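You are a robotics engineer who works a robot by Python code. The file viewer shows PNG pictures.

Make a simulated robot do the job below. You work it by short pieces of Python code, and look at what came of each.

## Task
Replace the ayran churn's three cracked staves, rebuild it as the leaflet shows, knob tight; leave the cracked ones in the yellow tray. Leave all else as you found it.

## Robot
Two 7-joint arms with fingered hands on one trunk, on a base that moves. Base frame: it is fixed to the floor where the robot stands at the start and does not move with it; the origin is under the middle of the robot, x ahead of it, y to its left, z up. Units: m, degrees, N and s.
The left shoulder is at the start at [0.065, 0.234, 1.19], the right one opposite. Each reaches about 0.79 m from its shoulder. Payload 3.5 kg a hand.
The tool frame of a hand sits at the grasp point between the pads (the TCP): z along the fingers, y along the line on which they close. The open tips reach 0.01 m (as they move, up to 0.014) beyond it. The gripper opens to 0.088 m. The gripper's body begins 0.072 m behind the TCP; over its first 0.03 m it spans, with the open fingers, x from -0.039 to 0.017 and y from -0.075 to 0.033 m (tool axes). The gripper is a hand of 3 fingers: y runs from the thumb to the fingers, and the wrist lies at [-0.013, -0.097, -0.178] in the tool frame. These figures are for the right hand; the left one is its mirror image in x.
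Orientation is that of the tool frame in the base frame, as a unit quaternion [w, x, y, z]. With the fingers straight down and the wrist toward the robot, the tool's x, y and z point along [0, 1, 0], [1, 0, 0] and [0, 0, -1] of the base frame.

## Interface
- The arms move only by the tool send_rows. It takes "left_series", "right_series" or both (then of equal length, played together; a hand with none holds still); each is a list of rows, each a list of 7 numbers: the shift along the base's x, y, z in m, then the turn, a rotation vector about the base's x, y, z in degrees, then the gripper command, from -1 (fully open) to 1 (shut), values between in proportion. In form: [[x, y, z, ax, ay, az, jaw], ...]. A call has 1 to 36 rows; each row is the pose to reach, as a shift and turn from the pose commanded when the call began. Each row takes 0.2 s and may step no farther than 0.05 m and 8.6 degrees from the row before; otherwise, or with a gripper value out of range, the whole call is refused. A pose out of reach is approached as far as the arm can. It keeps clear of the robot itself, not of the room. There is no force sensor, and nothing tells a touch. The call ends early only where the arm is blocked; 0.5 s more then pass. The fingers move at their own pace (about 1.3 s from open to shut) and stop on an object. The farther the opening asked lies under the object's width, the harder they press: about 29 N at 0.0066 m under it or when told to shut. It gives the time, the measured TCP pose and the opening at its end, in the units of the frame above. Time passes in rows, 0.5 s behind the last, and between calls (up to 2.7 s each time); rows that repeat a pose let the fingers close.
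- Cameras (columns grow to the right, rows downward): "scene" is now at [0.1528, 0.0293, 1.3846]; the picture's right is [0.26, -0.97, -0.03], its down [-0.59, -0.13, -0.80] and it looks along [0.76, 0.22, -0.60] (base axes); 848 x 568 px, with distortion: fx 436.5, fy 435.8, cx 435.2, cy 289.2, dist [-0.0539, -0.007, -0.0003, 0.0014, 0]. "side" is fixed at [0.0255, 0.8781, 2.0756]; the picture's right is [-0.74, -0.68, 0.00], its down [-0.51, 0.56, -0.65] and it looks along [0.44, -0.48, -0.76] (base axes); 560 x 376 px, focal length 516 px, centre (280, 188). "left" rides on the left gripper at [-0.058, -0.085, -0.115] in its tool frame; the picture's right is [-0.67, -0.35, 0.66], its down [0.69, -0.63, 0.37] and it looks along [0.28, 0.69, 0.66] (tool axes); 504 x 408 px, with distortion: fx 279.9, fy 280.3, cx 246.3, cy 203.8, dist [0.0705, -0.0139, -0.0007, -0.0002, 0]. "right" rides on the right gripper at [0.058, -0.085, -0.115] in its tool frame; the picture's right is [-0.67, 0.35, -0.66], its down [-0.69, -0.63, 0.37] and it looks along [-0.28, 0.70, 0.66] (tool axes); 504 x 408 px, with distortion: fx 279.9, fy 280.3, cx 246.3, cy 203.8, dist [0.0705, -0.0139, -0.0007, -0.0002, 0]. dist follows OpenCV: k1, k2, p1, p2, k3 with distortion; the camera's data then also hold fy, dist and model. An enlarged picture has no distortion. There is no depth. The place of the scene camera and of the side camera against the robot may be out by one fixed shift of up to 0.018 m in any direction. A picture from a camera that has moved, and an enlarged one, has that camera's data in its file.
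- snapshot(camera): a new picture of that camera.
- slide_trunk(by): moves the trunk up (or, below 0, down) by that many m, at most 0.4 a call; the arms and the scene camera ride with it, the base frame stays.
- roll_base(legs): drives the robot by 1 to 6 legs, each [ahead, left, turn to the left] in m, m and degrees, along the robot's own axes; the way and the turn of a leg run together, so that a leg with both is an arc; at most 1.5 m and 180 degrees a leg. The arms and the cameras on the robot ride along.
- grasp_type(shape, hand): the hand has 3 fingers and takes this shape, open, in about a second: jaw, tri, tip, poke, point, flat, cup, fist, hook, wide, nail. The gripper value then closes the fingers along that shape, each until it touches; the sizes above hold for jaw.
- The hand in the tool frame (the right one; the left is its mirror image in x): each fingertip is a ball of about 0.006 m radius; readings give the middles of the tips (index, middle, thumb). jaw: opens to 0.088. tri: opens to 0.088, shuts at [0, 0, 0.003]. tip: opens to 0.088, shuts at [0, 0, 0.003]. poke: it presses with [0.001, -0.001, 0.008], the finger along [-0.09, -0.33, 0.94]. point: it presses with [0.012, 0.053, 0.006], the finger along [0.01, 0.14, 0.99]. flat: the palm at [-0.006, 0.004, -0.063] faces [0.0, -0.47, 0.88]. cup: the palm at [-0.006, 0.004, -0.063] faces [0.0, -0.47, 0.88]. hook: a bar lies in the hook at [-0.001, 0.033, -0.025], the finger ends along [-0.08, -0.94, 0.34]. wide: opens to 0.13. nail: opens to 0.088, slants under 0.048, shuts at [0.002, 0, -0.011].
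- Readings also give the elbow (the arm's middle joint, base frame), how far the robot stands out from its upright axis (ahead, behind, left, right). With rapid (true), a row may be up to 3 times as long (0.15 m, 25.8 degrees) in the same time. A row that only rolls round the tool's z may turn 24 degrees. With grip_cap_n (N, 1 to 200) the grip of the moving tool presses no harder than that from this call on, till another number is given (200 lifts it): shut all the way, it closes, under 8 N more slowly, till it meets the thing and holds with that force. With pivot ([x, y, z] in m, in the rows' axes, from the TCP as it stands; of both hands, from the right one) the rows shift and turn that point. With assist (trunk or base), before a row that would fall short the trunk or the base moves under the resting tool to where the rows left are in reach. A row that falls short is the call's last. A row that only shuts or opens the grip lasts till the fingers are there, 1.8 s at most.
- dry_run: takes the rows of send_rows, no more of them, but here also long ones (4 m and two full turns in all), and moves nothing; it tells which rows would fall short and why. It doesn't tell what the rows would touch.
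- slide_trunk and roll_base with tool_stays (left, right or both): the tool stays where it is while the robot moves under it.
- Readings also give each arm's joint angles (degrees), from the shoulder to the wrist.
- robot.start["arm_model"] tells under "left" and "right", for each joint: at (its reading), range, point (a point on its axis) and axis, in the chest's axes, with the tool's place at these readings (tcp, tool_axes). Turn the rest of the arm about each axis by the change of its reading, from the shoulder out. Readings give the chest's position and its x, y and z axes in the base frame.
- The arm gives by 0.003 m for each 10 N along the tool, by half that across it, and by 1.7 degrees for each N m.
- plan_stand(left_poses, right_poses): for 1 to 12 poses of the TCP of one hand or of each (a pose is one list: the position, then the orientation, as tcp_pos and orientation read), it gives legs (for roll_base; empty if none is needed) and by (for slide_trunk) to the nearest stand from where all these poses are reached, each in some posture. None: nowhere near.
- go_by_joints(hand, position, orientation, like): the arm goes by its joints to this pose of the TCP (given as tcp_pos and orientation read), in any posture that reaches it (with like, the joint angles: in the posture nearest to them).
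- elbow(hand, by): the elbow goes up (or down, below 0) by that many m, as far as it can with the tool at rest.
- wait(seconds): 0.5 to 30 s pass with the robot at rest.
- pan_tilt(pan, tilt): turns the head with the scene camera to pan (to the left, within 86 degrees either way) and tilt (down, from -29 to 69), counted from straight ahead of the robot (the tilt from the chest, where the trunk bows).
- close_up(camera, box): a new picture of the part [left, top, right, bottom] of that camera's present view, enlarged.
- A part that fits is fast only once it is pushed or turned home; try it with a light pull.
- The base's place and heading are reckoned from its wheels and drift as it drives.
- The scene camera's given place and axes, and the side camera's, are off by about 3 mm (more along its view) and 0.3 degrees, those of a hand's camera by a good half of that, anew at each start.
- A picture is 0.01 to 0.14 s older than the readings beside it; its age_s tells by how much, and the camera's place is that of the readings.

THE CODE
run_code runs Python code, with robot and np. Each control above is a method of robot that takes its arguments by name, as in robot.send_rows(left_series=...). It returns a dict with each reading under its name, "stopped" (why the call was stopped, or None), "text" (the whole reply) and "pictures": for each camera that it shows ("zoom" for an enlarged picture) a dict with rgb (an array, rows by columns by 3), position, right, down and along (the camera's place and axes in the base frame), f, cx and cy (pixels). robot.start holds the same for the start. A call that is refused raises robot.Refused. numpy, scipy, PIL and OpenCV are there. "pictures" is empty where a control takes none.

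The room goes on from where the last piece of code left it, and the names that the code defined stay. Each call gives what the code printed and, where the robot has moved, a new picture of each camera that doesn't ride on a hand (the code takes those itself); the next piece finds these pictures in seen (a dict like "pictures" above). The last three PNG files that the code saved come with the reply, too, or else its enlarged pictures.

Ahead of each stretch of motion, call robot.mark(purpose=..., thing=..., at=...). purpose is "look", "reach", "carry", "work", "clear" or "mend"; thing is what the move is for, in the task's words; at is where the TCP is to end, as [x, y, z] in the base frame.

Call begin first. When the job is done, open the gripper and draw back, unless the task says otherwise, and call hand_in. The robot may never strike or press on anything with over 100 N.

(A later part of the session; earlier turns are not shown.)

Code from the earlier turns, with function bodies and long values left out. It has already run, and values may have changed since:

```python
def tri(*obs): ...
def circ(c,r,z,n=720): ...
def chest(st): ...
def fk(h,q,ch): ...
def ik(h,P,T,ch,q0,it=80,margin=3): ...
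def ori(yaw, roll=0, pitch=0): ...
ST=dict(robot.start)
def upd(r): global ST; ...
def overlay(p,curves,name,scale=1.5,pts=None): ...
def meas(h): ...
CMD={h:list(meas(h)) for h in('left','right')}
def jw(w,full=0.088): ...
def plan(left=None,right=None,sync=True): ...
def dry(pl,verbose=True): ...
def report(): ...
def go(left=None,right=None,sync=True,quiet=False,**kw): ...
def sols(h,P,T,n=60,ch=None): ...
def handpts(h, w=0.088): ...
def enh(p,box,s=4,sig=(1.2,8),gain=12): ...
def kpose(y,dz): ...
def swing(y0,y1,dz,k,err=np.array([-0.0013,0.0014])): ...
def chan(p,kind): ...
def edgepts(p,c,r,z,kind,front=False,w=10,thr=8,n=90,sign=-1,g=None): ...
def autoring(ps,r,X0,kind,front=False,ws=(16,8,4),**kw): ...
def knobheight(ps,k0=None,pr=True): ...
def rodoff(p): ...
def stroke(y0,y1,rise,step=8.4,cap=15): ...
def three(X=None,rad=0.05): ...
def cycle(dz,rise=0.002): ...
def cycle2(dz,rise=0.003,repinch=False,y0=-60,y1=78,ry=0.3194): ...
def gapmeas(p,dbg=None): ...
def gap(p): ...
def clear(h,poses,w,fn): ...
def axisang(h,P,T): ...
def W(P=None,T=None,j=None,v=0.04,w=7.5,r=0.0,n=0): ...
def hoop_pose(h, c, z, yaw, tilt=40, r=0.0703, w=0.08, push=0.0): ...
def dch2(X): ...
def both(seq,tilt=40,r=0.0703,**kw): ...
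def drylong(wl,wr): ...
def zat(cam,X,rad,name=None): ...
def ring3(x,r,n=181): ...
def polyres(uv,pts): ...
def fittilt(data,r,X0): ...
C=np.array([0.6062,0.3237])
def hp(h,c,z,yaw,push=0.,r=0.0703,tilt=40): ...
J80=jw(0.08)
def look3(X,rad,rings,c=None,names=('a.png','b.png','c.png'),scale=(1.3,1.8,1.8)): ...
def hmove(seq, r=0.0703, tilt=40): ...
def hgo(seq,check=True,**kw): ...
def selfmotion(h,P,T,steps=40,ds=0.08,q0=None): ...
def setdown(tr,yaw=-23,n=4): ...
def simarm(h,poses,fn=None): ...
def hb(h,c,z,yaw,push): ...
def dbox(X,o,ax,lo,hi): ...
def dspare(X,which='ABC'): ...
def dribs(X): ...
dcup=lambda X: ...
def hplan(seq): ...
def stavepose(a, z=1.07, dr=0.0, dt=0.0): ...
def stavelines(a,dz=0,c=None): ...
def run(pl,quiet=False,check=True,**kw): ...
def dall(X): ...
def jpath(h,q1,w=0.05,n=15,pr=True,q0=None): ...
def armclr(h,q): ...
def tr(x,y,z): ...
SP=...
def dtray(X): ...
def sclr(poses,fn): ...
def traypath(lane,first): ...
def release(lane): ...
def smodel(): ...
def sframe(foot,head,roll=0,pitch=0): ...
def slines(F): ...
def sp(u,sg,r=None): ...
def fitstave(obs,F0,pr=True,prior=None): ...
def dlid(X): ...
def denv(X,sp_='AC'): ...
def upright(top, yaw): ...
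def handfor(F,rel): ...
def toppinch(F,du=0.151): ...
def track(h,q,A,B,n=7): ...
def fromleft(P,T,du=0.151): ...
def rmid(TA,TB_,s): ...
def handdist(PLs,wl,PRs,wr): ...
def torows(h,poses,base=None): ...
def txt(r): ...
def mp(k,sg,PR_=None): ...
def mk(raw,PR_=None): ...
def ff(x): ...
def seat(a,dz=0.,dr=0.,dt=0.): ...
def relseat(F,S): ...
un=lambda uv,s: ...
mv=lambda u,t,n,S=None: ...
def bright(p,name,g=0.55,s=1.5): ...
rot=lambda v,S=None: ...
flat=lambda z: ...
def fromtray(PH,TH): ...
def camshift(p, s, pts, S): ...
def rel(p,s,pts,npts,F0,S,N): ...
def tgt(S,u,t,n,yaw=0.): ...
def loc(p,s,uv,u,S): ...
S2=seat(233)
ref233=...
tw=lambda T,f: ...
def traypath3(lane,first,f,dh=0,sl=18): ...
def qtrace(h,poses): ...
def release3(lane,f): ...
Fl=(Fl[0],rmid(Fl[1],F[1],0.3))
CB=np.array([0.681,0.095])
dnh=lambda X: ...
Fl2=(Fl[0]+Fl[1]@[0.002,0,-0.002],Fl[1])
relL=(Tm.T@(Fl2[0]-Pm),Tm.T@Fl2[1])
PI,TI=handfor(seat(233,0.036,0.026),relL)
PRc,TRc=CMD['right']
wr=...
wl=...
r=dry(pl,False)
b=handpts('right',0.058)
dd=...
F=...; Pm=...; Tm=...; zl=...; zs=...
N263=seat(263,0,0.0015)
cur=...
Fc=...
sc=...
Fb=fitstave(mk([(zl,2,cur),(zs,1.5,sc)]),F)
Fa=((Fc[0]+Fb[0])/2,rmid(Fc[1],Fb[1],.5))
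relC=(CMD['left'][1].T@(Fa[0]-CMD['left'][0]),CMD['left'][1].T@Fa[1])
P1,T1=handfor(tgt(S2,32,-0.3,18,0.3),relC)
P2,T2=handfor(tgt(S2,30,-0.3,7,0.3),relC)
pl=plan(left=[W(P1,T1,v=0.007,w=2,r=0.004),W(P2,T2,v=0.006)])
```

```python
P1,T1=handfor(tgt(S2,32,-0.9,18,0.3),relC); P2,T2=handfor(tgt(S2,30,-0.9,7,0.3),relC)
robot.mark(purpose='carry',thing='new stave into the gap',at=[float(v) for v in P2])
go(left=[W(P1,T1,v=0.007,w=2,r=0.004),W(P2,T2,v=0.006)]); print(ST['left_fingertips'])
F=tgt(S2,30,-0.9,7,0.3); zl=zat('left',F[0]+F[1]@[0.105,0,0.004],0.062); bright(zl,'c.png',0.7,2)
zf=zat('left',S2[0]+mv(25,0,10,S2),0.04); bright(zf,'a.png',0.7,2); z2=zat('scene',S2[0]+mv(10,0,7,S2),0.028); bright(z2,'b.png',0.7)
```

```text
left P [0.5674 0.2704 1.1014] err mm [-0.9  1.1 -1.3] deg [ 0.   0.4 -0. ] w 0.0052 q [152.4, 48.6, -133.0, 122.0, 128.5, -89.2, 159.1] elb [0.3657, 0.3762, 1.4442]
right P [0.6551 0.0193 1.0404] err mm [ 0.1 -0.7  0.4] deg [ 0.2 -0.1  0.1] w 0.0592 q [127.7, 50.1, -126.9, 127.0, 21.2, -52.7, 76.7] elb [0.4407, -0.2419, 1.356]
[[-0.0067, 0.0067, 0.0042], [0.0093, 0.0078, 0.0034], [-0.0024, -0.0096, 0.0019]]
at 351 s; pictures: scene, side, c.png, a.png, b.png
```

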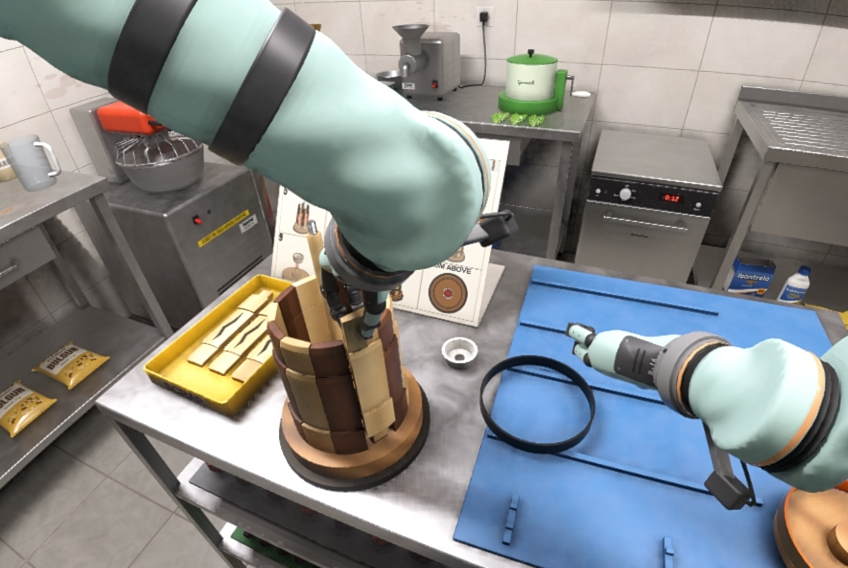

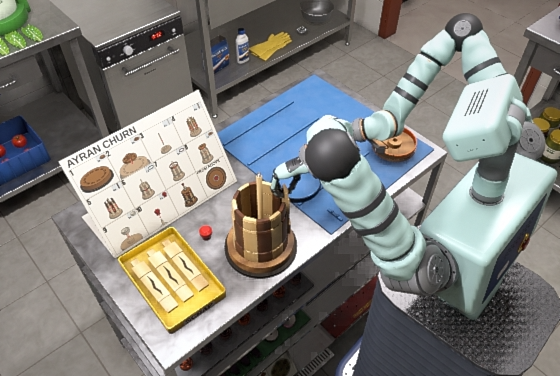

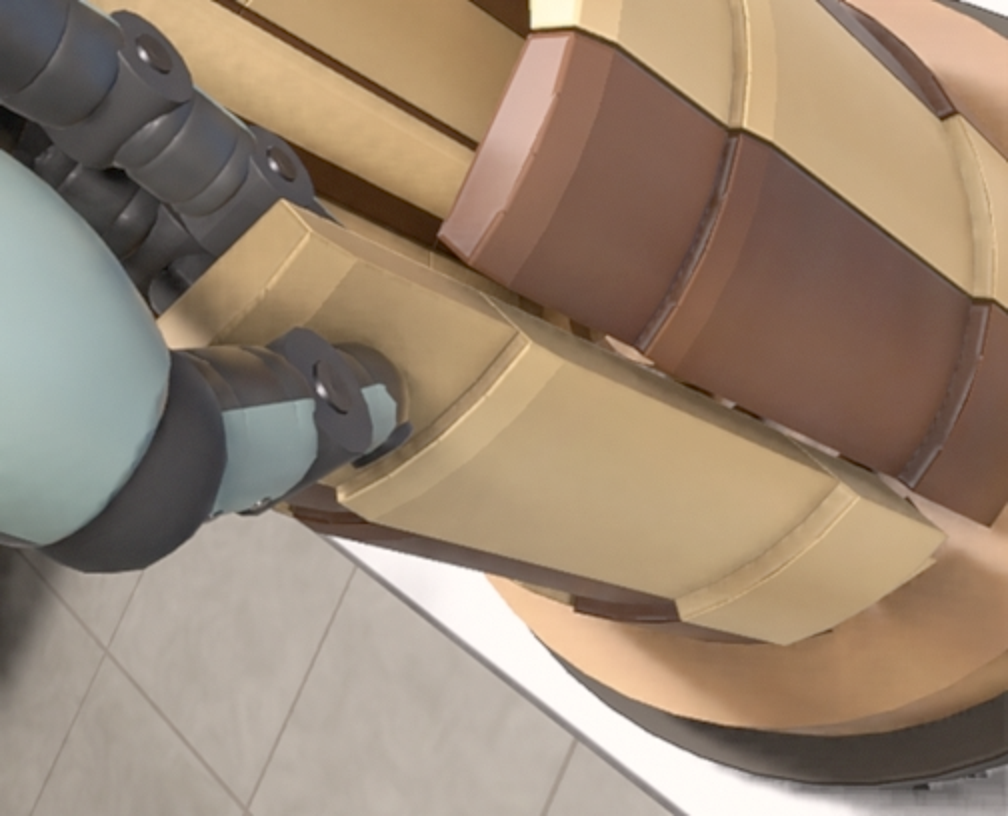

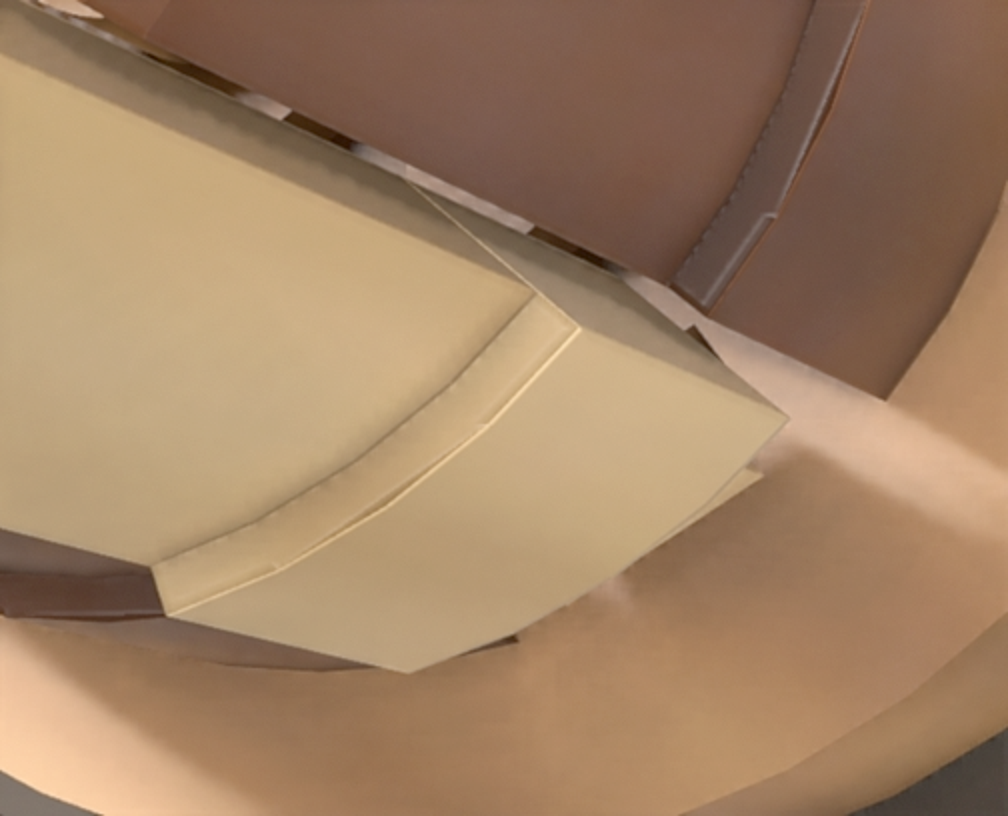

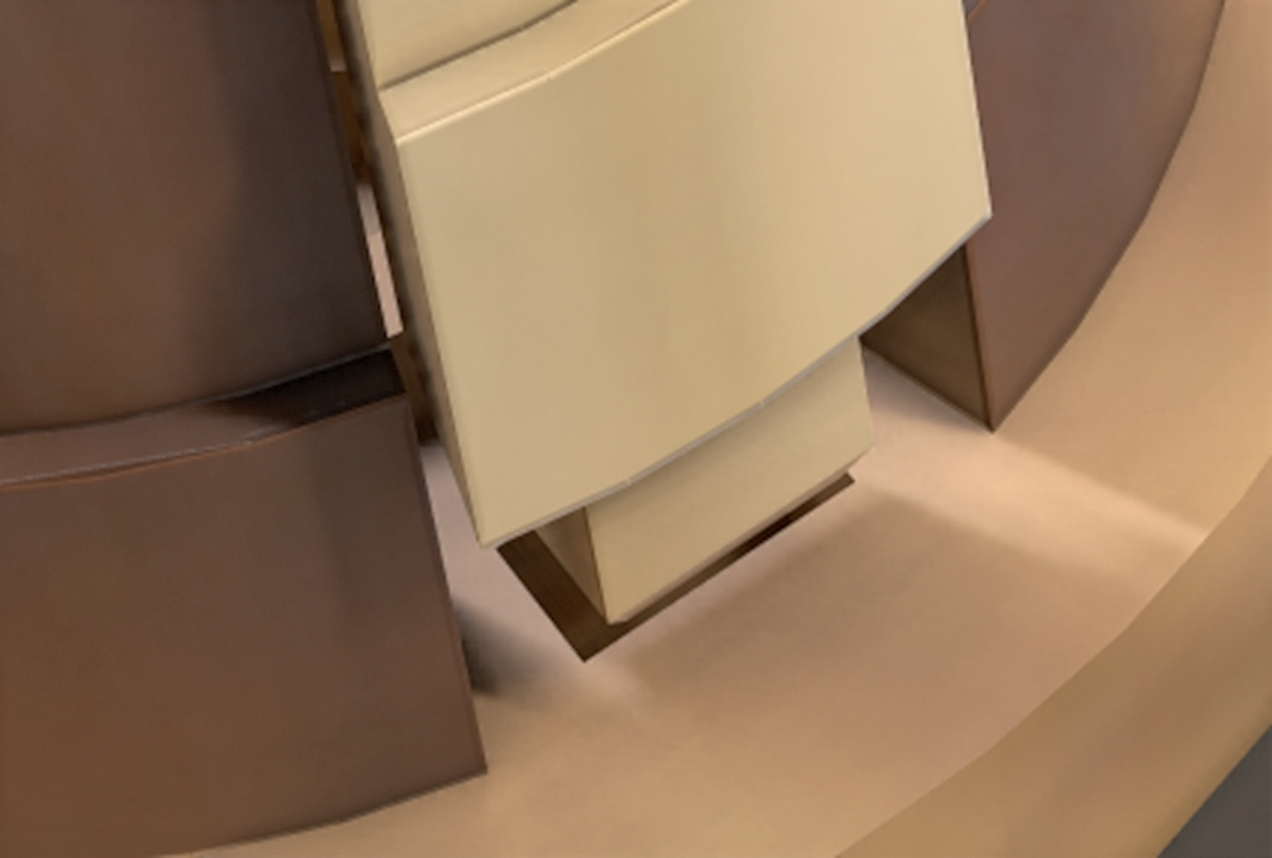

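```python
L=lambda X:np.round(S2[1].T@(X-S2[0])*1000,1)
pairs={'nb-':((886,400),(994,431)),'nb+':((520,641),(487,771)),'ft-':((790,418),(990,215)),'ft+':((410,673),(484,546)),'ten-':((762,476),(871,449))}
for k,(a,b) in pairs.items():
    X_,e=tri((zf,un(a,2)),(z2,un(b,1.5))); print(k,L(X_),e)
print('left nb',loc(zf,2,(886,400),0,S2),loc(zf,2,(520,641),0,S2),'scene nb',loc(z2,1.5,(994,431),0,S2),loc(z2,1.5,(487,771),0,S2),'mort',loc(z2,1.5,(855,479),0,S2),loc(z2,1.5,(584,660),0,S2))
for u in(26,28,30): print(u,'left',loc(zf,2,(790,418),u,S2),loc(zf,2,(410,673),u,S2),'scene',loc(z2,1.5,(990,215),u,S2),loc(z2,1.5,(484,546),u,S2),'tenon',loc(z2,1.5,(871,449),u-18,S2),loc(z2,1.5,(608,622),u-18,S2))
p=ref233['foot']; q=ref233['scene']; print('ref',loc(p,2,(826,372),0,S2),loc(p,2,(503,617),0,S2),loc(p,2,(832,364),0,S2),'scene',loc(q,1.5,(990,405),0,S2),loc(q,1.5,(459,765),0,S2),loc(q,1.5,(999,395),0,S2),loc(q,1.5,(452,765),0,S2))
Fc=rel(zl,2,[('in',-1,282,198),('top',-1,313,232),('ch',-1,358,261),('st',-1,519,331),('ce',-1,562,361),('ce',1,371,520),('lo',-1,858,496),('lo',1,683,621),('ft',-1,946,538),('ft',1,786,645)],[('in',1,439,234),('top',1,470,262),('st',1,640,346),('lo',1,912,489),('ft',1,993,527),('st',-1,732,129),('lo',-1,993,306)],F,S2,N263)
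```

```text
nb- [  1.6 -20.2  16.1] [0.0012, 0.0012]
nb+ [ 1.  18.1 16.3] [0.0013, 0.0013]
ft- [ 32.4 -18.9  22.4] [0.0013, 0.0013]
ft+ [32.5 17.7 22.9] [0.0014, 0.0014]
ten- [ 11.9 -10.2  18.8] [0.0013, 0.0013]
left nb [  0.  -20.7  16.7] [ 0.  17.6 17.2] scene nb [  0.  -20.2  14. ] [ 0.  18.4 14.3] mort [  0.  -11.2  11.2] [ 0.   9.5 11.4]
26 left [ 26.  -18.4  21.6] [26.  19.1 22.2] scene [ 26.  -20.5  16.9] [26.  16.7 17.2] tenon [  8.  -10.8  15.1] [ 8.   8.9 15.1]
28 left [ 28.  -18.8  22.2] [28.  18.4 22.8] scene [ 28.  -19.8  18.2] [28.  17.2 18.5] tenon [ 10.  -10.2  16.3] [10.   9.4 16.4]
30 left [ 30.  -19.1  22.8] [30.  17.7 23.4] scene [ 30.  -19.2  19.5] [30.  17.7 19.8] tenon [12.  -9.6 17.6] [12.   9.9 17.6]
ref [  0.  -19.2  14.4] [ 0.  17.9 15.3] [  0.  -20.1  14.2] scene [  0.  -19.4  14.2] [ 0.  17.9 14.8] [  0.  -20.2  14. ] [ 0.  18.2 14.5]
foot [0.567  0.2709 0.9496] yaw,pitch,roll [ 30.7 -89.6  23.4] res [ 0.5  0.6 -0.4 -0.4  0.4 -0.2 -0.2 -0.1  0.3 -0.  -0.4  0.4 -0.4  0.1 -0.1 -0.4  0.3 -0.1  0.2  0.1]
  shift [ 0.8 -1.8  2.4] [ 0.8  0.5 -0.1 -0.1 -1.  -0.   0.3  0.2 -0.5 -0.1 -0.1  0.   0.3 -0.4]
  foot u,t,n [29.8  1.3  7.8] [ 1.1  0.3 -0.1] top [194.8   0.9   6.8] tip [5.8 1.3 7.9]
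at 351 s; pictures: none, as the robot has not moved
```

```python
P=CMD['left'][0].copy()
robot.mark(purpose='carry',thing='new stave into its mortise',at=[float(v) for v in P+mv(-31,-0.6,-6.2,S2)])
go(left=[W(P+mv(-3,-0.6,-6.2,S2),v=0.0035),W(P+mv(-15,-0.6,-6.2,S2),v=0.003)]); print(ST['left_fingertips'])
z2=zat('scene',S2[0]+mv(10,0,7,S2),0.028); bright(z2,'b.png',0.7)
```

```text
left P [0.5722 0.2749 1.0868] err mm [-0.3  1.  -0.9] deg [ 0.   0.4 -0. ] w 0.0052 q [150.2, 48.3, -133.7, 122.2, 125.5, -87.6, 160.1] elb [0.3787, 0.3757, 1.4414]
right P [0.6551 0.0191 1.0404] err mm [ 0.1 -0.9  0.4] deg [ 0.2 -0.1  0.1] w 0.0592 q [127.7, 50.1, -126.9, 127.0, 21.2, -52.7, 76.7] elb [0.4407, -0.2419, 1.356]
[[-0.0067, 0.0067, 0.0042], [0.0093, 0.0078, 0.0034], [-0.0024, -0.0096, 0.0019]]
at 353 s; pictures: scene, side, b.png
```

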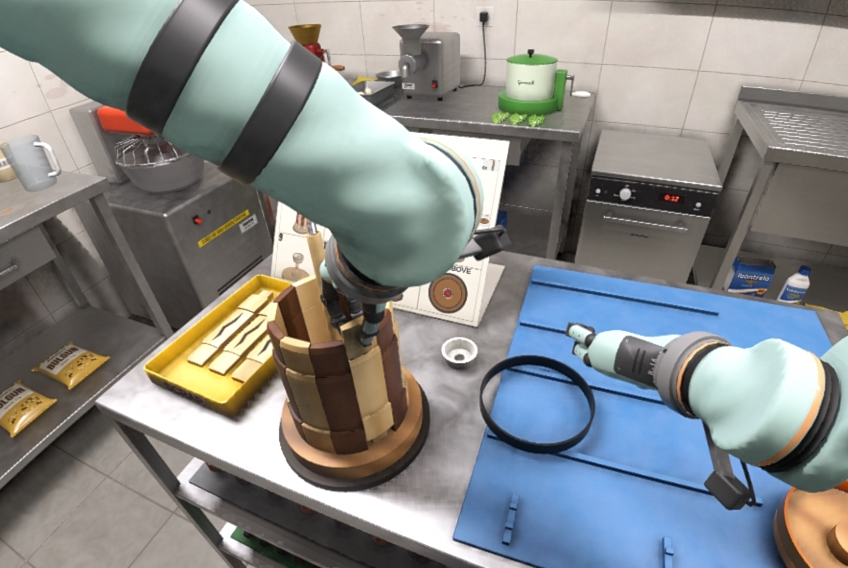

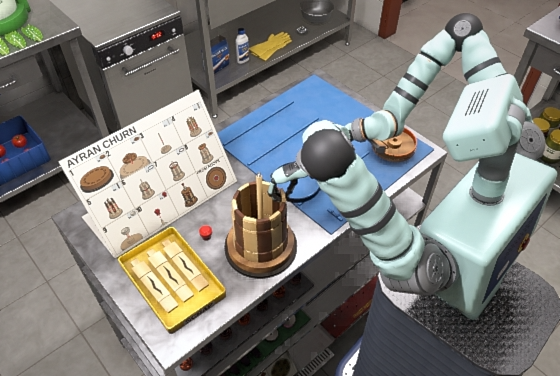

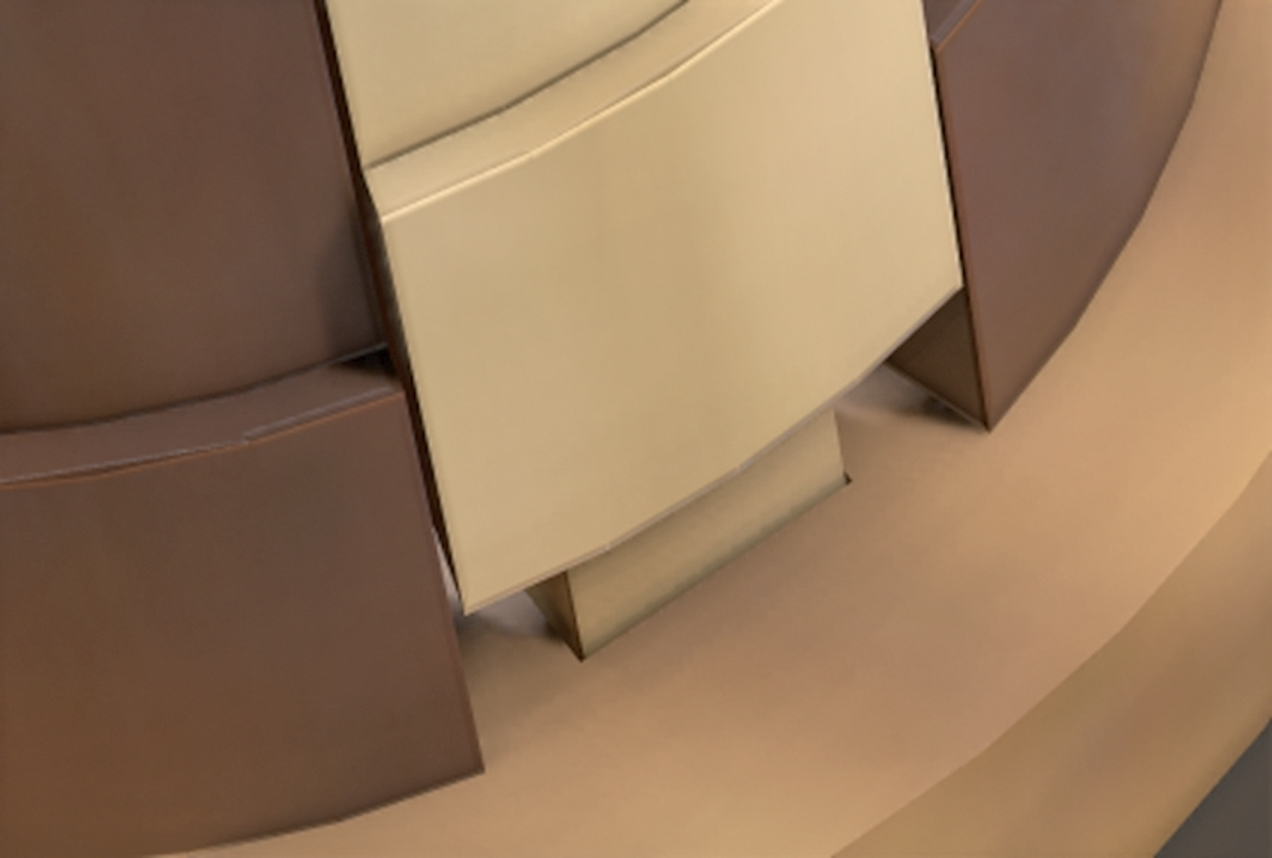

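```python
P=CMD['left'][0].copy()
robot.mark(purpose='work',thing='new stave: press home',at=[float(v) for v in P+mv(-17,0,0,S2)])
go(left=[W(P+mv(-13,0,0,S2),v=0.005),W(P+mv(-20,0,0,S2),v=0.0035)],grip_cap_n=20); print(ST['left_fingertips'])
z2=zat('scene',S2[0]+mv(6,0,7,S2),0.024); bright(z2,'b.png',0.8); zl=zat('left',S2[0]+S2[1]@[0.12,0,0.008],0.06); bright(zl,'c.png',0.8,2)
```

```text
left P [0.5725 0.2752 1.0695] err mm [0.  1.3 1.8] deg [ 0.   0.4 -0. ] w 0.0046 q [148.0, 47.0, -134.0, 122.7, 122.7, -85.8, 162.1] elb [0.3837, 0.3724, 1.4323]
right P [0.6552 0.018  1.039 ] err mm [ 0.2 -2.  -1. ] deg [ 0.3 -0.3 -0. ] w 0.0592 q [127.6, 50.1, -126.9, 127.0, 21.2, -52.7, 76.7] elb [0.4428, -0.2472, 1.3545]
[[-0.0038, 0.0067, 0.0028], [0.0093, 0.0078, 0.0034], [0.0011, -0.01, 0.0021]]
at 354 s; pictures: scene, side, b.png, c.png
```

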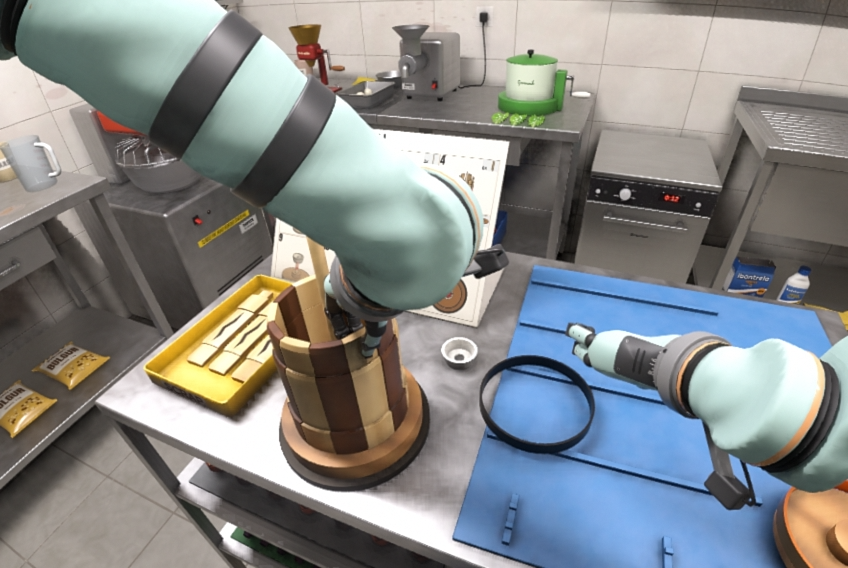

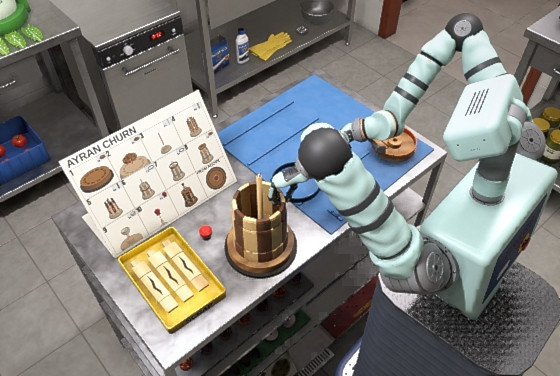

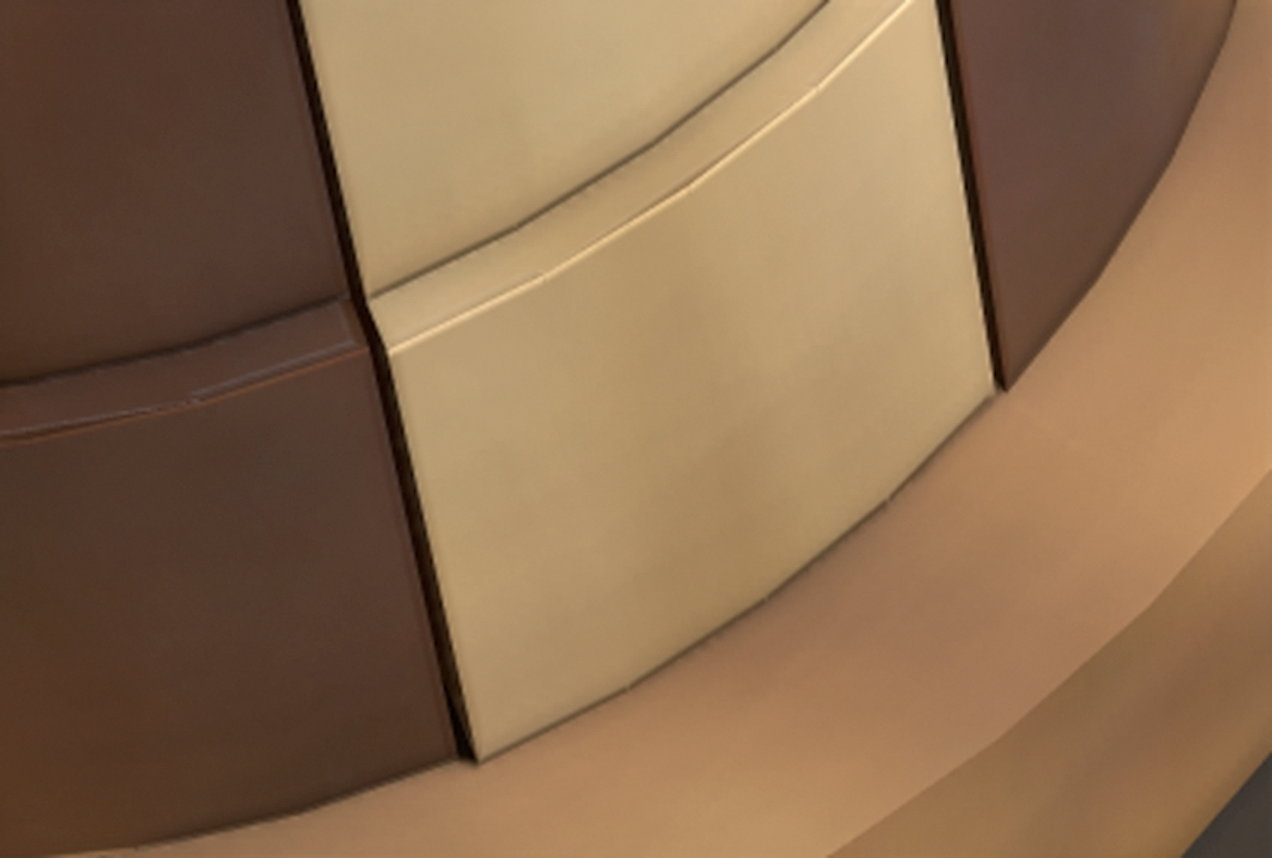

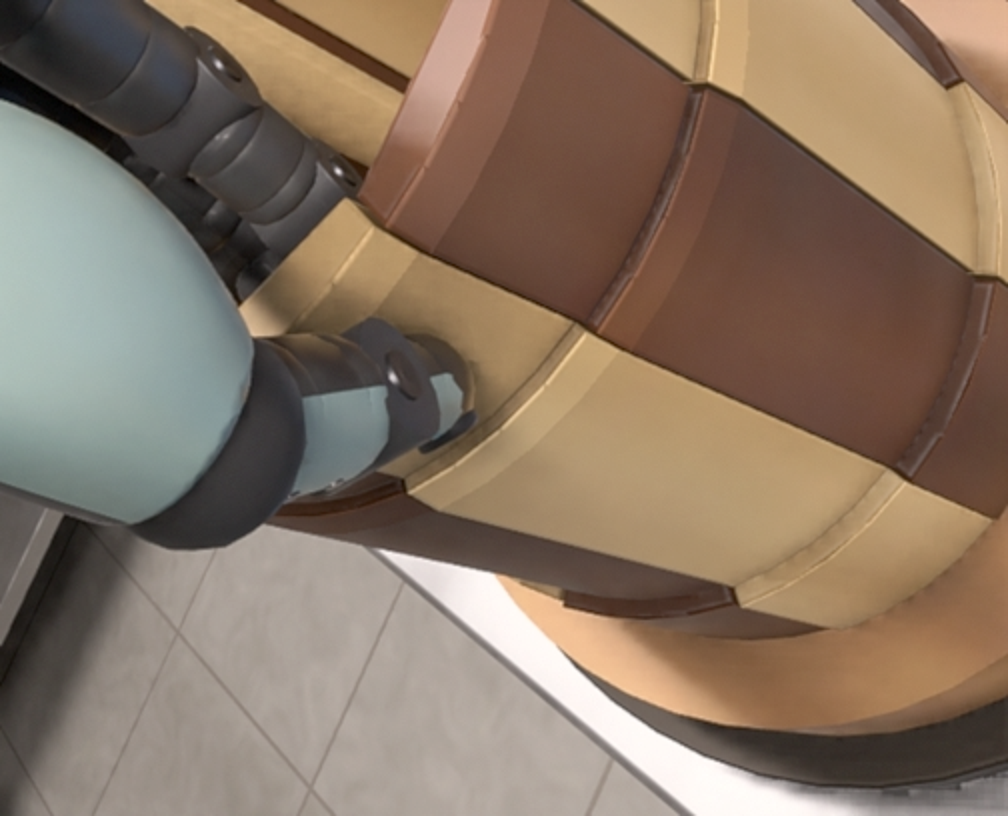

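```python
def qtrace(h,poses,q0=None,full=False):
    q=np.radians(ST[h+'_joint angles'] if q0 is None else q0); ch=chest(ST); o=[]; es=[]; el=[]
    for P_,T_,j in poses:
        q,e=ik(h,P_,T_,ch,q,margin=1); o.append(np.degrees(q)); es.append(e); el.append(fk(h,q,ch)[2][3])
    return (np.array(o),np.array(es),np.array(el)) if full else np.array(o)
def seg(a,b,n): return [(a[0]+(b[0]-a[0])*t,rmid(a[1],b[1],t),0) for t in np.linspace(0,1,n+1)[1:]]
def hposes(h,keys,n=8):
    out=[]
    for a,b in zip(keys[:-1],keys[1:]):
        for t in np.linspace(0,1,n+1)[1:]:
            k=np.array(a)+(np.array(b)-np.array(a))*t; out.append((*hp(h,k[:2],k[2],k[3],k[4],0.074,k[5]),0))
    return out
Pm_=np.array([0.61,0.18,1.12]); Tm_=ori(15,-14)
Q=qtrace('left',seg((CMD['left'][0]+[0,0,.04],CMD['left'][1]),(Pm_,Tm_),8)); print(np.round(Q[-1]))
sm=selfmotion('left',Pm_,Tm_,steps=60,q0=Q[-1])
if sm[0][1][1]>sm[-1][1][1] : sm=sm[::-1]
cands=[]
for q,e in sm[::5]:
    if e[1]>0.3: print('   ',np.round(q),np.round(e,2),armclr('left',q)); cands.append((q,e))
for yaw,tilt in((34,30),(30,26),(38,34)):
  for q0,e in cands[1::2]:
    if abs(q0[5])>163 or abs(q0[6])>171 or abs(q0[2])>146: continue
    keys=[(*CB,0.96,yaw,-0.015,tilt),(*CB,0.904,yaw,-0.01,tilt),(*CB,0.93,yaw,0,tilt),(0.69,0.09,1.05,20,0,tilt),(0.66,0.17,1.2,10,0,tilt),(*C,1.215,10,0,tilt),(*C,0.969,10,0,tilt)]
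    ps=seg((Pm_,Tm_),hp('left',CB,0.96,yaw,-0.015,0.074,tilt),10)+hposes('left',keys)
    Q,es,el=qtrace('left',ps,q0,True); print(yaw,tilt,'z0',round(e[2],2),'err',round(es.max(),4),'pick',np.round(Q[17]),np.round(el[17],2),'clr',min(armclr('left',q) for q in Q[::2]),'j6',Q[:,5].min().round(),'end',np.round(Q[-1]))
```

```text
[ 139.   63. -115.  124.   97.  -65.  130.]
    [ 165.   40. -151.  123.   99.  -26.  123.] [0.32 0.33 1.48] 0.135
    [ 158.   51. -140.  123.   97.  -41.  126.] [0.35 0.38 1.46] 0.135
    [ 148.   58. -127.  123.   97.  -55.  128.] [0.37 0.42 1.43] 0.135
    [ 137.   64. -113.  124.   98.  -68.  130.] [0.39 0.45 1.39] 0.134
    [124.  66. -98. 124.  99. -80. 132.] [0.41 0.47 1.35] 0.129
    [112.  66. -82. 124. 100. -91. 134.] [0.43 0.48 1.31] 0.12
    [ 100.   64.  -68.  124.  102. -103.  136.] [0.44 0.49 1.27] 0.109
    [  89.   59.  -54.  123.  105. -117.  139.] [0.45 0.48 1.22] 0.094
    [  80.   52.  -42.  123.  108. -132.  143.] [0.47 0.47 1.18] 0.079
    [  73.   44.  -33.  123.  114. -148.  149.] [0.47 0.45 1.13] 0.07
    [  70.   38.  -27.  122.  123. -164.  159.] [0.48 0.43 1.11] 0.049
    [  69.   36.  -25.  122.  135. -179.  171.] [0.48 0.42 1.1 ] 0.042
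    [  69.   37.  -26.  122.  148. -191.  185.] [0.48 0.43 1.1 ] 0.046
    [  71.   41.  -29.  123.  162. -203.  198.] [0.48 0.44 1.12] 0.057
    [  74.   45.  -34.  123.  176. -214.  211.] [0.47 0.45 1.14] 0.071
34 30 z0 1.46 err 0.0002 pick [  67.   47.  -75.  119.   55. -103.  170.] [0.45 0.46 1.09] clr 0.011 j6 -108.0 end [ 46. 102. -58. 125.  68. -30.  92.]
34 30 z0 1.39 err 0.0002 pick [  67.   47.  -75.  119.   55. -103.  170.] [0.45 0.46 1.09] clr 0.011 j6 -108.0 end [ 46. 102. -58. 125.  68. -30.  92.]
34 30 z0 1.31 err 0.0001 pick [  67.   47.  -75.  119.   55. -103.  170.] [0.45 0.46 1.09] clr 0.011 j6 -108.0 end [ 46. 102. -58. 125.  68. -30.  92.]
34 30 z0 1.22 err 0.0001 pick [  63.   45.  -70.  119.   55. -105.  167.] [0.45 0.46 1.07] clr 0.011 j6 -116.0 end [ 34. 100. -44. 125.  70. -33.  90.]
34 30 z0 1.13 err 0.0001 pick [  42.   33.  -46.  118.   47. -115.  147.] [0.39 0.44 0.97] clr 0.012 j6 -148.0 end [  18.   25.   24.  124.   86. -121.   72.]
30 26 z0 1.46 err 0.0002 pick [ 84.  49. -93. 118.  59. -90. 171.] [0.48 0.45 1.17] clr 0.006 j6 -92.0 end [ 75. 102. -88. 127.  62. -32.  98.]
30 26 z0 1.39 err 0.0002 pick [ 84.  49. -93. 118.  59. -90. 171.] [0.48 0.45 1.17] clr 0.006 j6 -92.0 end [ 75. 102. -88. 127.  62. -32.  98.]
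30 26 z0 1.31 err 0.0001 pick [ 84.  49. -93. 118.  59. -90. 171.] [0.48 0.45 1.17] clr 0.006 j6 -92.0 end [ 75. 102. -88. 127.  62. -32.  98.]
30 26 z0 1.22 err 0.0001 pick [  63.   46.  -68.  117.   57. -103.  158.] [0.45 0.47 1.07] clr 0.006 j6 -116.0 end [ 29.  97. -36. 125.  72. -42.  90.]
30 26 z0 1.13 err 0.0001 pick [  43.   32.  -43.  116.   49. -115.  139.] [0.39 0.43 0.97] clr 0.009 j6 -148.0 end [  23.   17.   27.  125.   85. -134.   72.]
38 34 z0 1.46 err 0.0002 pick [  54.   41.  -62.  120.   50. -111.  168.] [0.43 0.46 1.03] clr 0.016 j6 -121.0 end [  6.  69.   2. 122.  84. -64.  75.]
38 34 z0 1.39 err 0.0002 pick [  54.   41.  -62.  120.   50. -111.  168.] [0.43 0.46 1.03] clr 0.016 j6 -121.0 end [  6.  69.   2. 122.  84. -64.  75.]
38 34 z0 1.31 err 0.0002 pick [  54.   41.  -62.  120.   50. -111.  168.] [0.43 0.46 1.03] clr 0.016 j6 -121.0 end [  6.  69.   2. 122.  84. -64.  75.]
38 34 z0 1.22 err 0.0002 pick [  54.   41.  -62.  120.   50. -112.  168.] [0.43 0.46 1.03] clr 0.017 j6 -121.0 end [  6.  67.   3. 122.  84. -67.  75.]
38 34 z0 1.13 err 0.0001 pick [  42.   33.  -49.  120.   44. -115.  155.] [0.39 0.44 0.97] clr 0.015 j6 -148.0 end [  14.   32.   21.  122.   87. -107.   71.]
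at 354 s; pictures: none, as the robot has not moved
```

```python
zs=zat('scene',np.r_[CB,0.905],0.085); overlay(zs,[circ(CB,0.074,0.9124,500),circ(CB,0.074,0.8944,500)],'a.png',1.5)
zd=zat('side',np.r_[CB,0.905],0.1); overlay(zd,[circ(CB,0.074,0.9124,500)],'b.png',1.5)
```

```text
at 354 s; pictures: a.png, b.png
```

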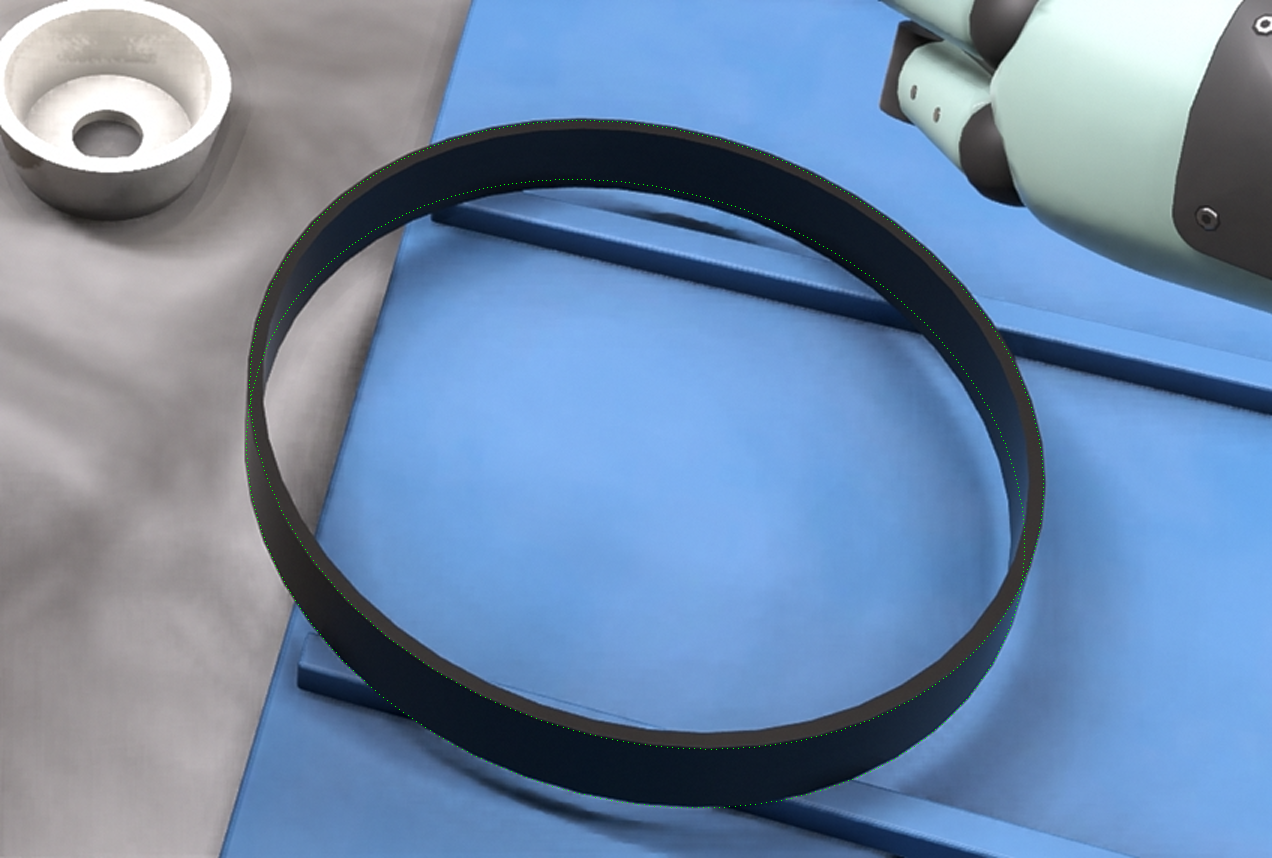

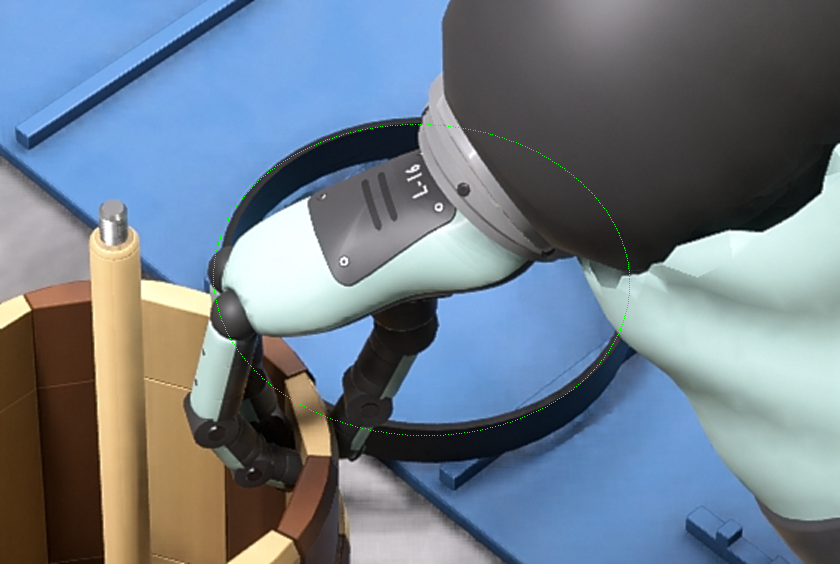

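```python
robot.mark(purpose='reach',thing='black hoop',at=[float(v) for v in hp('right',CB,0.905,36,0,0.074,29)[0]])
r=upd(robot.elbow(hand='right',by=-0.23)); print(r['stopped']); report()
HYB,HTB=36,29; CB=np.array([0.680,0.095])
P=CMD['left'][0].copy(); PLp,TLp=hp('left',CB,0.945,HYB,-0.012,0.074,HTB); PRp,TRp=hp('right',CB,0.945,HYB,-0.012,0.074,HTB)
wl=[W(P+[0,0,0.002],None,jw(0.02),n=1),W(None,None,jw(0.03),n=2),W(P+[0,0,0.042],v=0.02,r=0.008),W((0.595,0.20,1.115),ori(35,-8),r=0.03,v=0.025,w=6),W((0.625,0.155,1.03),rmid(ori(35,-8),TLp,0.6),J80,r=0.03,v=0.018,w=4),W(PLp,TLp,v=0.018,w=4)]
wr=[W((0.715,-0.01,1.02),ori(55,-5),r=0.04,v=0.03,w=7),W(PRp,TRp,J80,v=0.03,w=7)]
pl=plan(left=wl,right=wr,sync=False); r=dry(pl,False); print(len(pl['left']),txt(r))
Q,es,el=qtrace('left',pl['left'],None,True); print(np.round(Q[-1]),np.round(el[:,2],2),[armclr('left',q) for q in Q[4:]],[clear('left',[x],0.088*(1-x[2])/2,dnh) for x in pl['left'][4:]])
Q,es,el=qtrace('right',pl['right'],None,True); print(np.round(Q[-1]),np.round(el[-1],2),es.max(),min(handdist(l,.08,r_,.08) for l,r_ in zip(pl['left'],pl['right'])))
```

```text
None
left P [0.5723 0.2736 1.0691] err mm [-0.2 -0.3  1.4] deg [-0.   0.2  0.3] w 0.0047 q [148.1, 46.8, -134.1, 122.7, 123.1, -85.8, 162.5] elb [0.3865, 0.3712, 1.4357]
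right P [0.6545 0.0181 1.0406] err mm [-0.5 -1.9  0.6] deg [ 0.2 -0.  -0.1] w 0.0592 q [69.9, 53.5, -59.6, 127.3, 47.6, -73.9, 19.8] elb [0.4432, -0.328, 1.1274]
20 ['left hand would fall short: row 16, 17, 18 (row 16: joint 7 at its end (1 is at the shoulder); short by 0.017 m and 2.0 degrees; another posture of the arm reaches the last pose; with assist the robot looks for a place from which the rows are in reach)']
[  44.   29.  -41.  121.   57. -130.  153.] [1.43 1.43 1.43 1.44 1.45 1.44 1.44 1.44 1.43 1.42 1.42 1.41 1.4  1.39 1.3  1.01 0.99 0.98 0.98 0.97] [0.14, 0.148, 0.154, 0.158, 0.156, 0.153, 0.149, 0.142, 0.135, 0.129, 0.086, 0.03, 0.037, 0.039, 0.039, 0.04] [0.014, 0.019, 0.019, 0.023, 0.031, 0.037, 0.039, 0.038, 0.039, 0.04, 0.039, 0.036, 0.034, 0.028, 0.025, 0.022]
[ 69.  40. -54.  73. 109. -61.  29.] [ 0.47 -0.27  1.09] 1.1369737368609535e-05 0.104
at 356 s; pictures: scene, side
```

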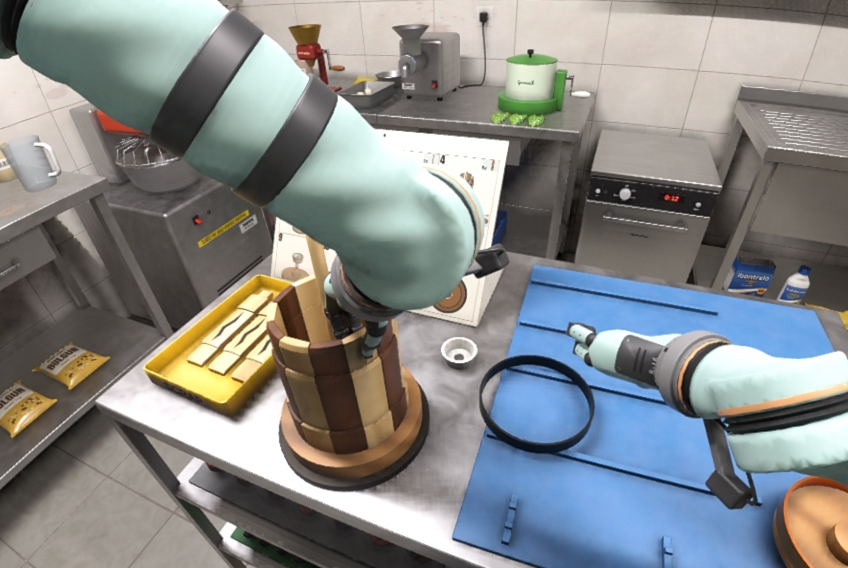

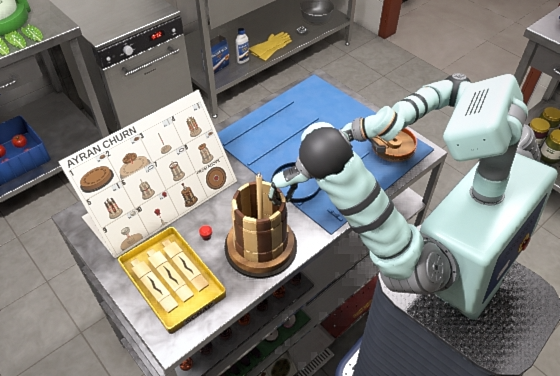

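```python
for Pm_,Tm_ in (((0.615,0.16,1.08),ori(15,-22,3)),((0.62,0.155,1.06),ori(18,-25,5)),((0.615,0.16,1.09),ori(10,-20,0))):
    Pm_=np.array(Pm_)
    wl=[W(P+[0,0,0.002],None,jw(0.02),n=1),W(None,None,jw(0.03),n=2),W(P+[0,0,0.042],v=0.02,r=0.008),W((0.59,0.21,1.115),ori(28,-6),r=0.03,v=0.025,w=7),W(Pm_,Tm_,jw(0.06),v=0.025,w=7)]
    pl=plan(left=wl,right=wr,sync=False); r=dry(pl,False); Q,es,el=qtrace('left',pl['left'],None,True); print(len(pl['left']),txt(r),np.round(Q[-1]),np.round(el[-1],2),min(clear('left',[x],0.088*(1-x[2])/2,dnh) for x in pl['left'][4:]))
    sm=selfmotion('left',Pm_,Tm_,steps=60,q0=Q[-1])
    if sm[0][1][1]>sm[-1][1][1] : sm=sm[::-1]
    for q,e in sm[60::6]:
        if e[1]<0.3: continue
        s=''
        if 1.0<e[2]<1.2 and abs(q[5])<163 and abs(q[6])<171:
            Q2,es2,el2=qtrace('left',seg((Pm_,Tm_),(PLp,TLp),8)+seg((PLp,TLp),hp('left',CB,0.904,HYB,0,0.074,HTB),4),q,True); s=(np.round(Q2[-1]),np.round(el2[-1],2),Q2[:,5].min().round(),Q2[:,6].max().round(),min(armclr('left',x) for x in Q2))
        print('   ',np.round(q),np.round(e,2),armclr('left',q),s)
```

```text
14 ['every row is in reach'] [ 132.   60. -116.  128.   77.  -62.  149.] [0.41 0.44 1.38] 0.011
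    [ 130.   61. -113.  128.   77.  -64.  149.] [0.41 0.45 1.37] 0.113 
    [115.  64. -95. 129.  81. -77. 146.] [0.43 0.47 1.32] 0.104 
    [ 99.  63. -77. 129.  84. -90. 144.] [0.44 0.49 1.26] 0.093 
    [  84.   59.  -60.  128.   87. -104.  143.] [0.45 0.49 1.2 ] 0.082 
    [  72.   50.  -44.  128.   89. -121.  142.] [0.46 0.47 1.13] 0.072 (array([  55.,   39.,  -60.,  117.,   55., -114.,  163.]), array([0.43, 0.44, 1.03]), np.float64(-122.0), np.float64(166.0), 0.022)
    [  62.   38.  -31.  127.   92. -139.  142.] [0.46 0.44 1.07] 0.04 (array([  45.,   31.,  -48.,  116.,   49., -119.,  152.]), array([0.4 , 0.42, 0.98]), np.float64(-139.0), np.float64(155.0), 0.032)
    [  56.   25.  -21.  127.   96. -159.  145.] [0.45 0.39 1.02] 0.031 (array([  38.,   23.,  -39.,  116.,   42., -120.,  142.]), array([0.38, 0.4 , 0.94]), np.float64(-159.0), np.float64(143.0), 0.036)
    [  53.   17.  -16.  127.  107. -179.  155.] [0.44 0.35 0.99] 0.037 
    [  54.   20.  -18.  127.  124. -192.  172.] [0.45 0.37 1.  ] 0.033 
    [  56.   26.  -22.  127.  141. -203.  189.] [0.45 0.39 1.02] 0.03 
14 ['every row is in reach'] [ 130.   57. -118.  129.   69.  -65.  163.] [0.42 0.43 1.37] 0.014
    [ 128.   58. -115.  129.   70.  -68.  162.] [0.43 0.43 1.36] 0.109 
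    [112.  61. -97. 130.  74. -80. 157.] [0.44 0.46 1.31] 0.097 
    [ 97.  61. -79. 130.  77. -93. 153.] [0.45 0.48 1.25] 0.086 
    [  81.   56.  -62.  129.   79. -106.  150.] [0.46 0.48 1.18] 0.08 (array([  63.,   42.,  -68.,  117.,   57., -110.,  169.]), array([0.45, 0.45, 1.06]), np.float64(-116.0), np.float64(171.0), 0.015)
    [  68.   48.  -46.  129.   81. -121.  147.] [0.46 0.47 1.11] 0.056 (array([  55.,   38.,  -59.,  117.,   54., -115.,  162.]), array([0.43, 0.44, 1.03]), np.float64(-123.0), np.float64(165.0), 0.023)
    [  57.   35.  -32.  128.   81. -138.  143.] [0.45 0.43 1.04] 0.036 (array([  44.,   30.,  -47.,  116.,   48., -119.,  151.]), array([0.4 , 0.42, 0.97]), np.float64(-137.0), np.float64(154.0), 0.034)
    [  50.   18.  -21.  128.   79. -153.  136.] [0.43 0.37 0.98] 0.043 
14 ['every row is in reach'] [ 131.   63. -114.  125.   84.  -57.  133.] [0.4  0.46 1.37] 0.013
    [ 129.   64. -111.  125.   84.  -60.  133.] [0.41 0.46 1.37] 0.107 
    [114.  66. -92. 126.  87. -73. 132.] [0.42 0.48 1.32] 0.1 
    [ 98.  65. -74. 125.  90. -86. 131.] [0.44 0.49 1.26] 0.089 
    [  84.   59.  -56.  125.   92. -101.  131.] [0.45 0.49 1.2 ] 0.078 
    [  72.   50.  -41.  124.   94. -118.  132.] [0.46 0.47 1.14] 0.068 (array([  55.,   38.,  -60.,  117.,   55., -115.,  163.]), array([0.43, 0.44, 1.03]), np.float64(-122.0), np.float64(166.0), 0.022)
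    [  64.   39.  -28.  124.   97. -137.  134.] [0.46 0.44 1.08] 0.042 (array([  44.,   30.,  -47.,  116.,   48., -119.,  151.]), array([0.4 , 0.42, 0.97]), np.float64(-136.0), np.float64(154.0), 0.029)
    [  59.   26.  -19.  124.  103. -157.  140.] [0.46 0.39 1.03] 0.025 (array([  37.,   22.,  -38.,  116.,   41., -120.,  140.]), array([0.37, 0.39, 0.94]), np.float64(-158.0), np.float64(140.0), 0.027)
    [  57.   20.  -15.  124.  115. -177.  152.] [0.45 0.37 1.01] 0.025 
    [  57.   22.  -16.  124.  132. -191.  168.] [0.46 0.37 1.02] 0.024 
    [  59.   27.  -19.  124.  148. -204.  185.] [0.46 0.39 1.03] 0.026
at 356 s; pictures: scene, side
```

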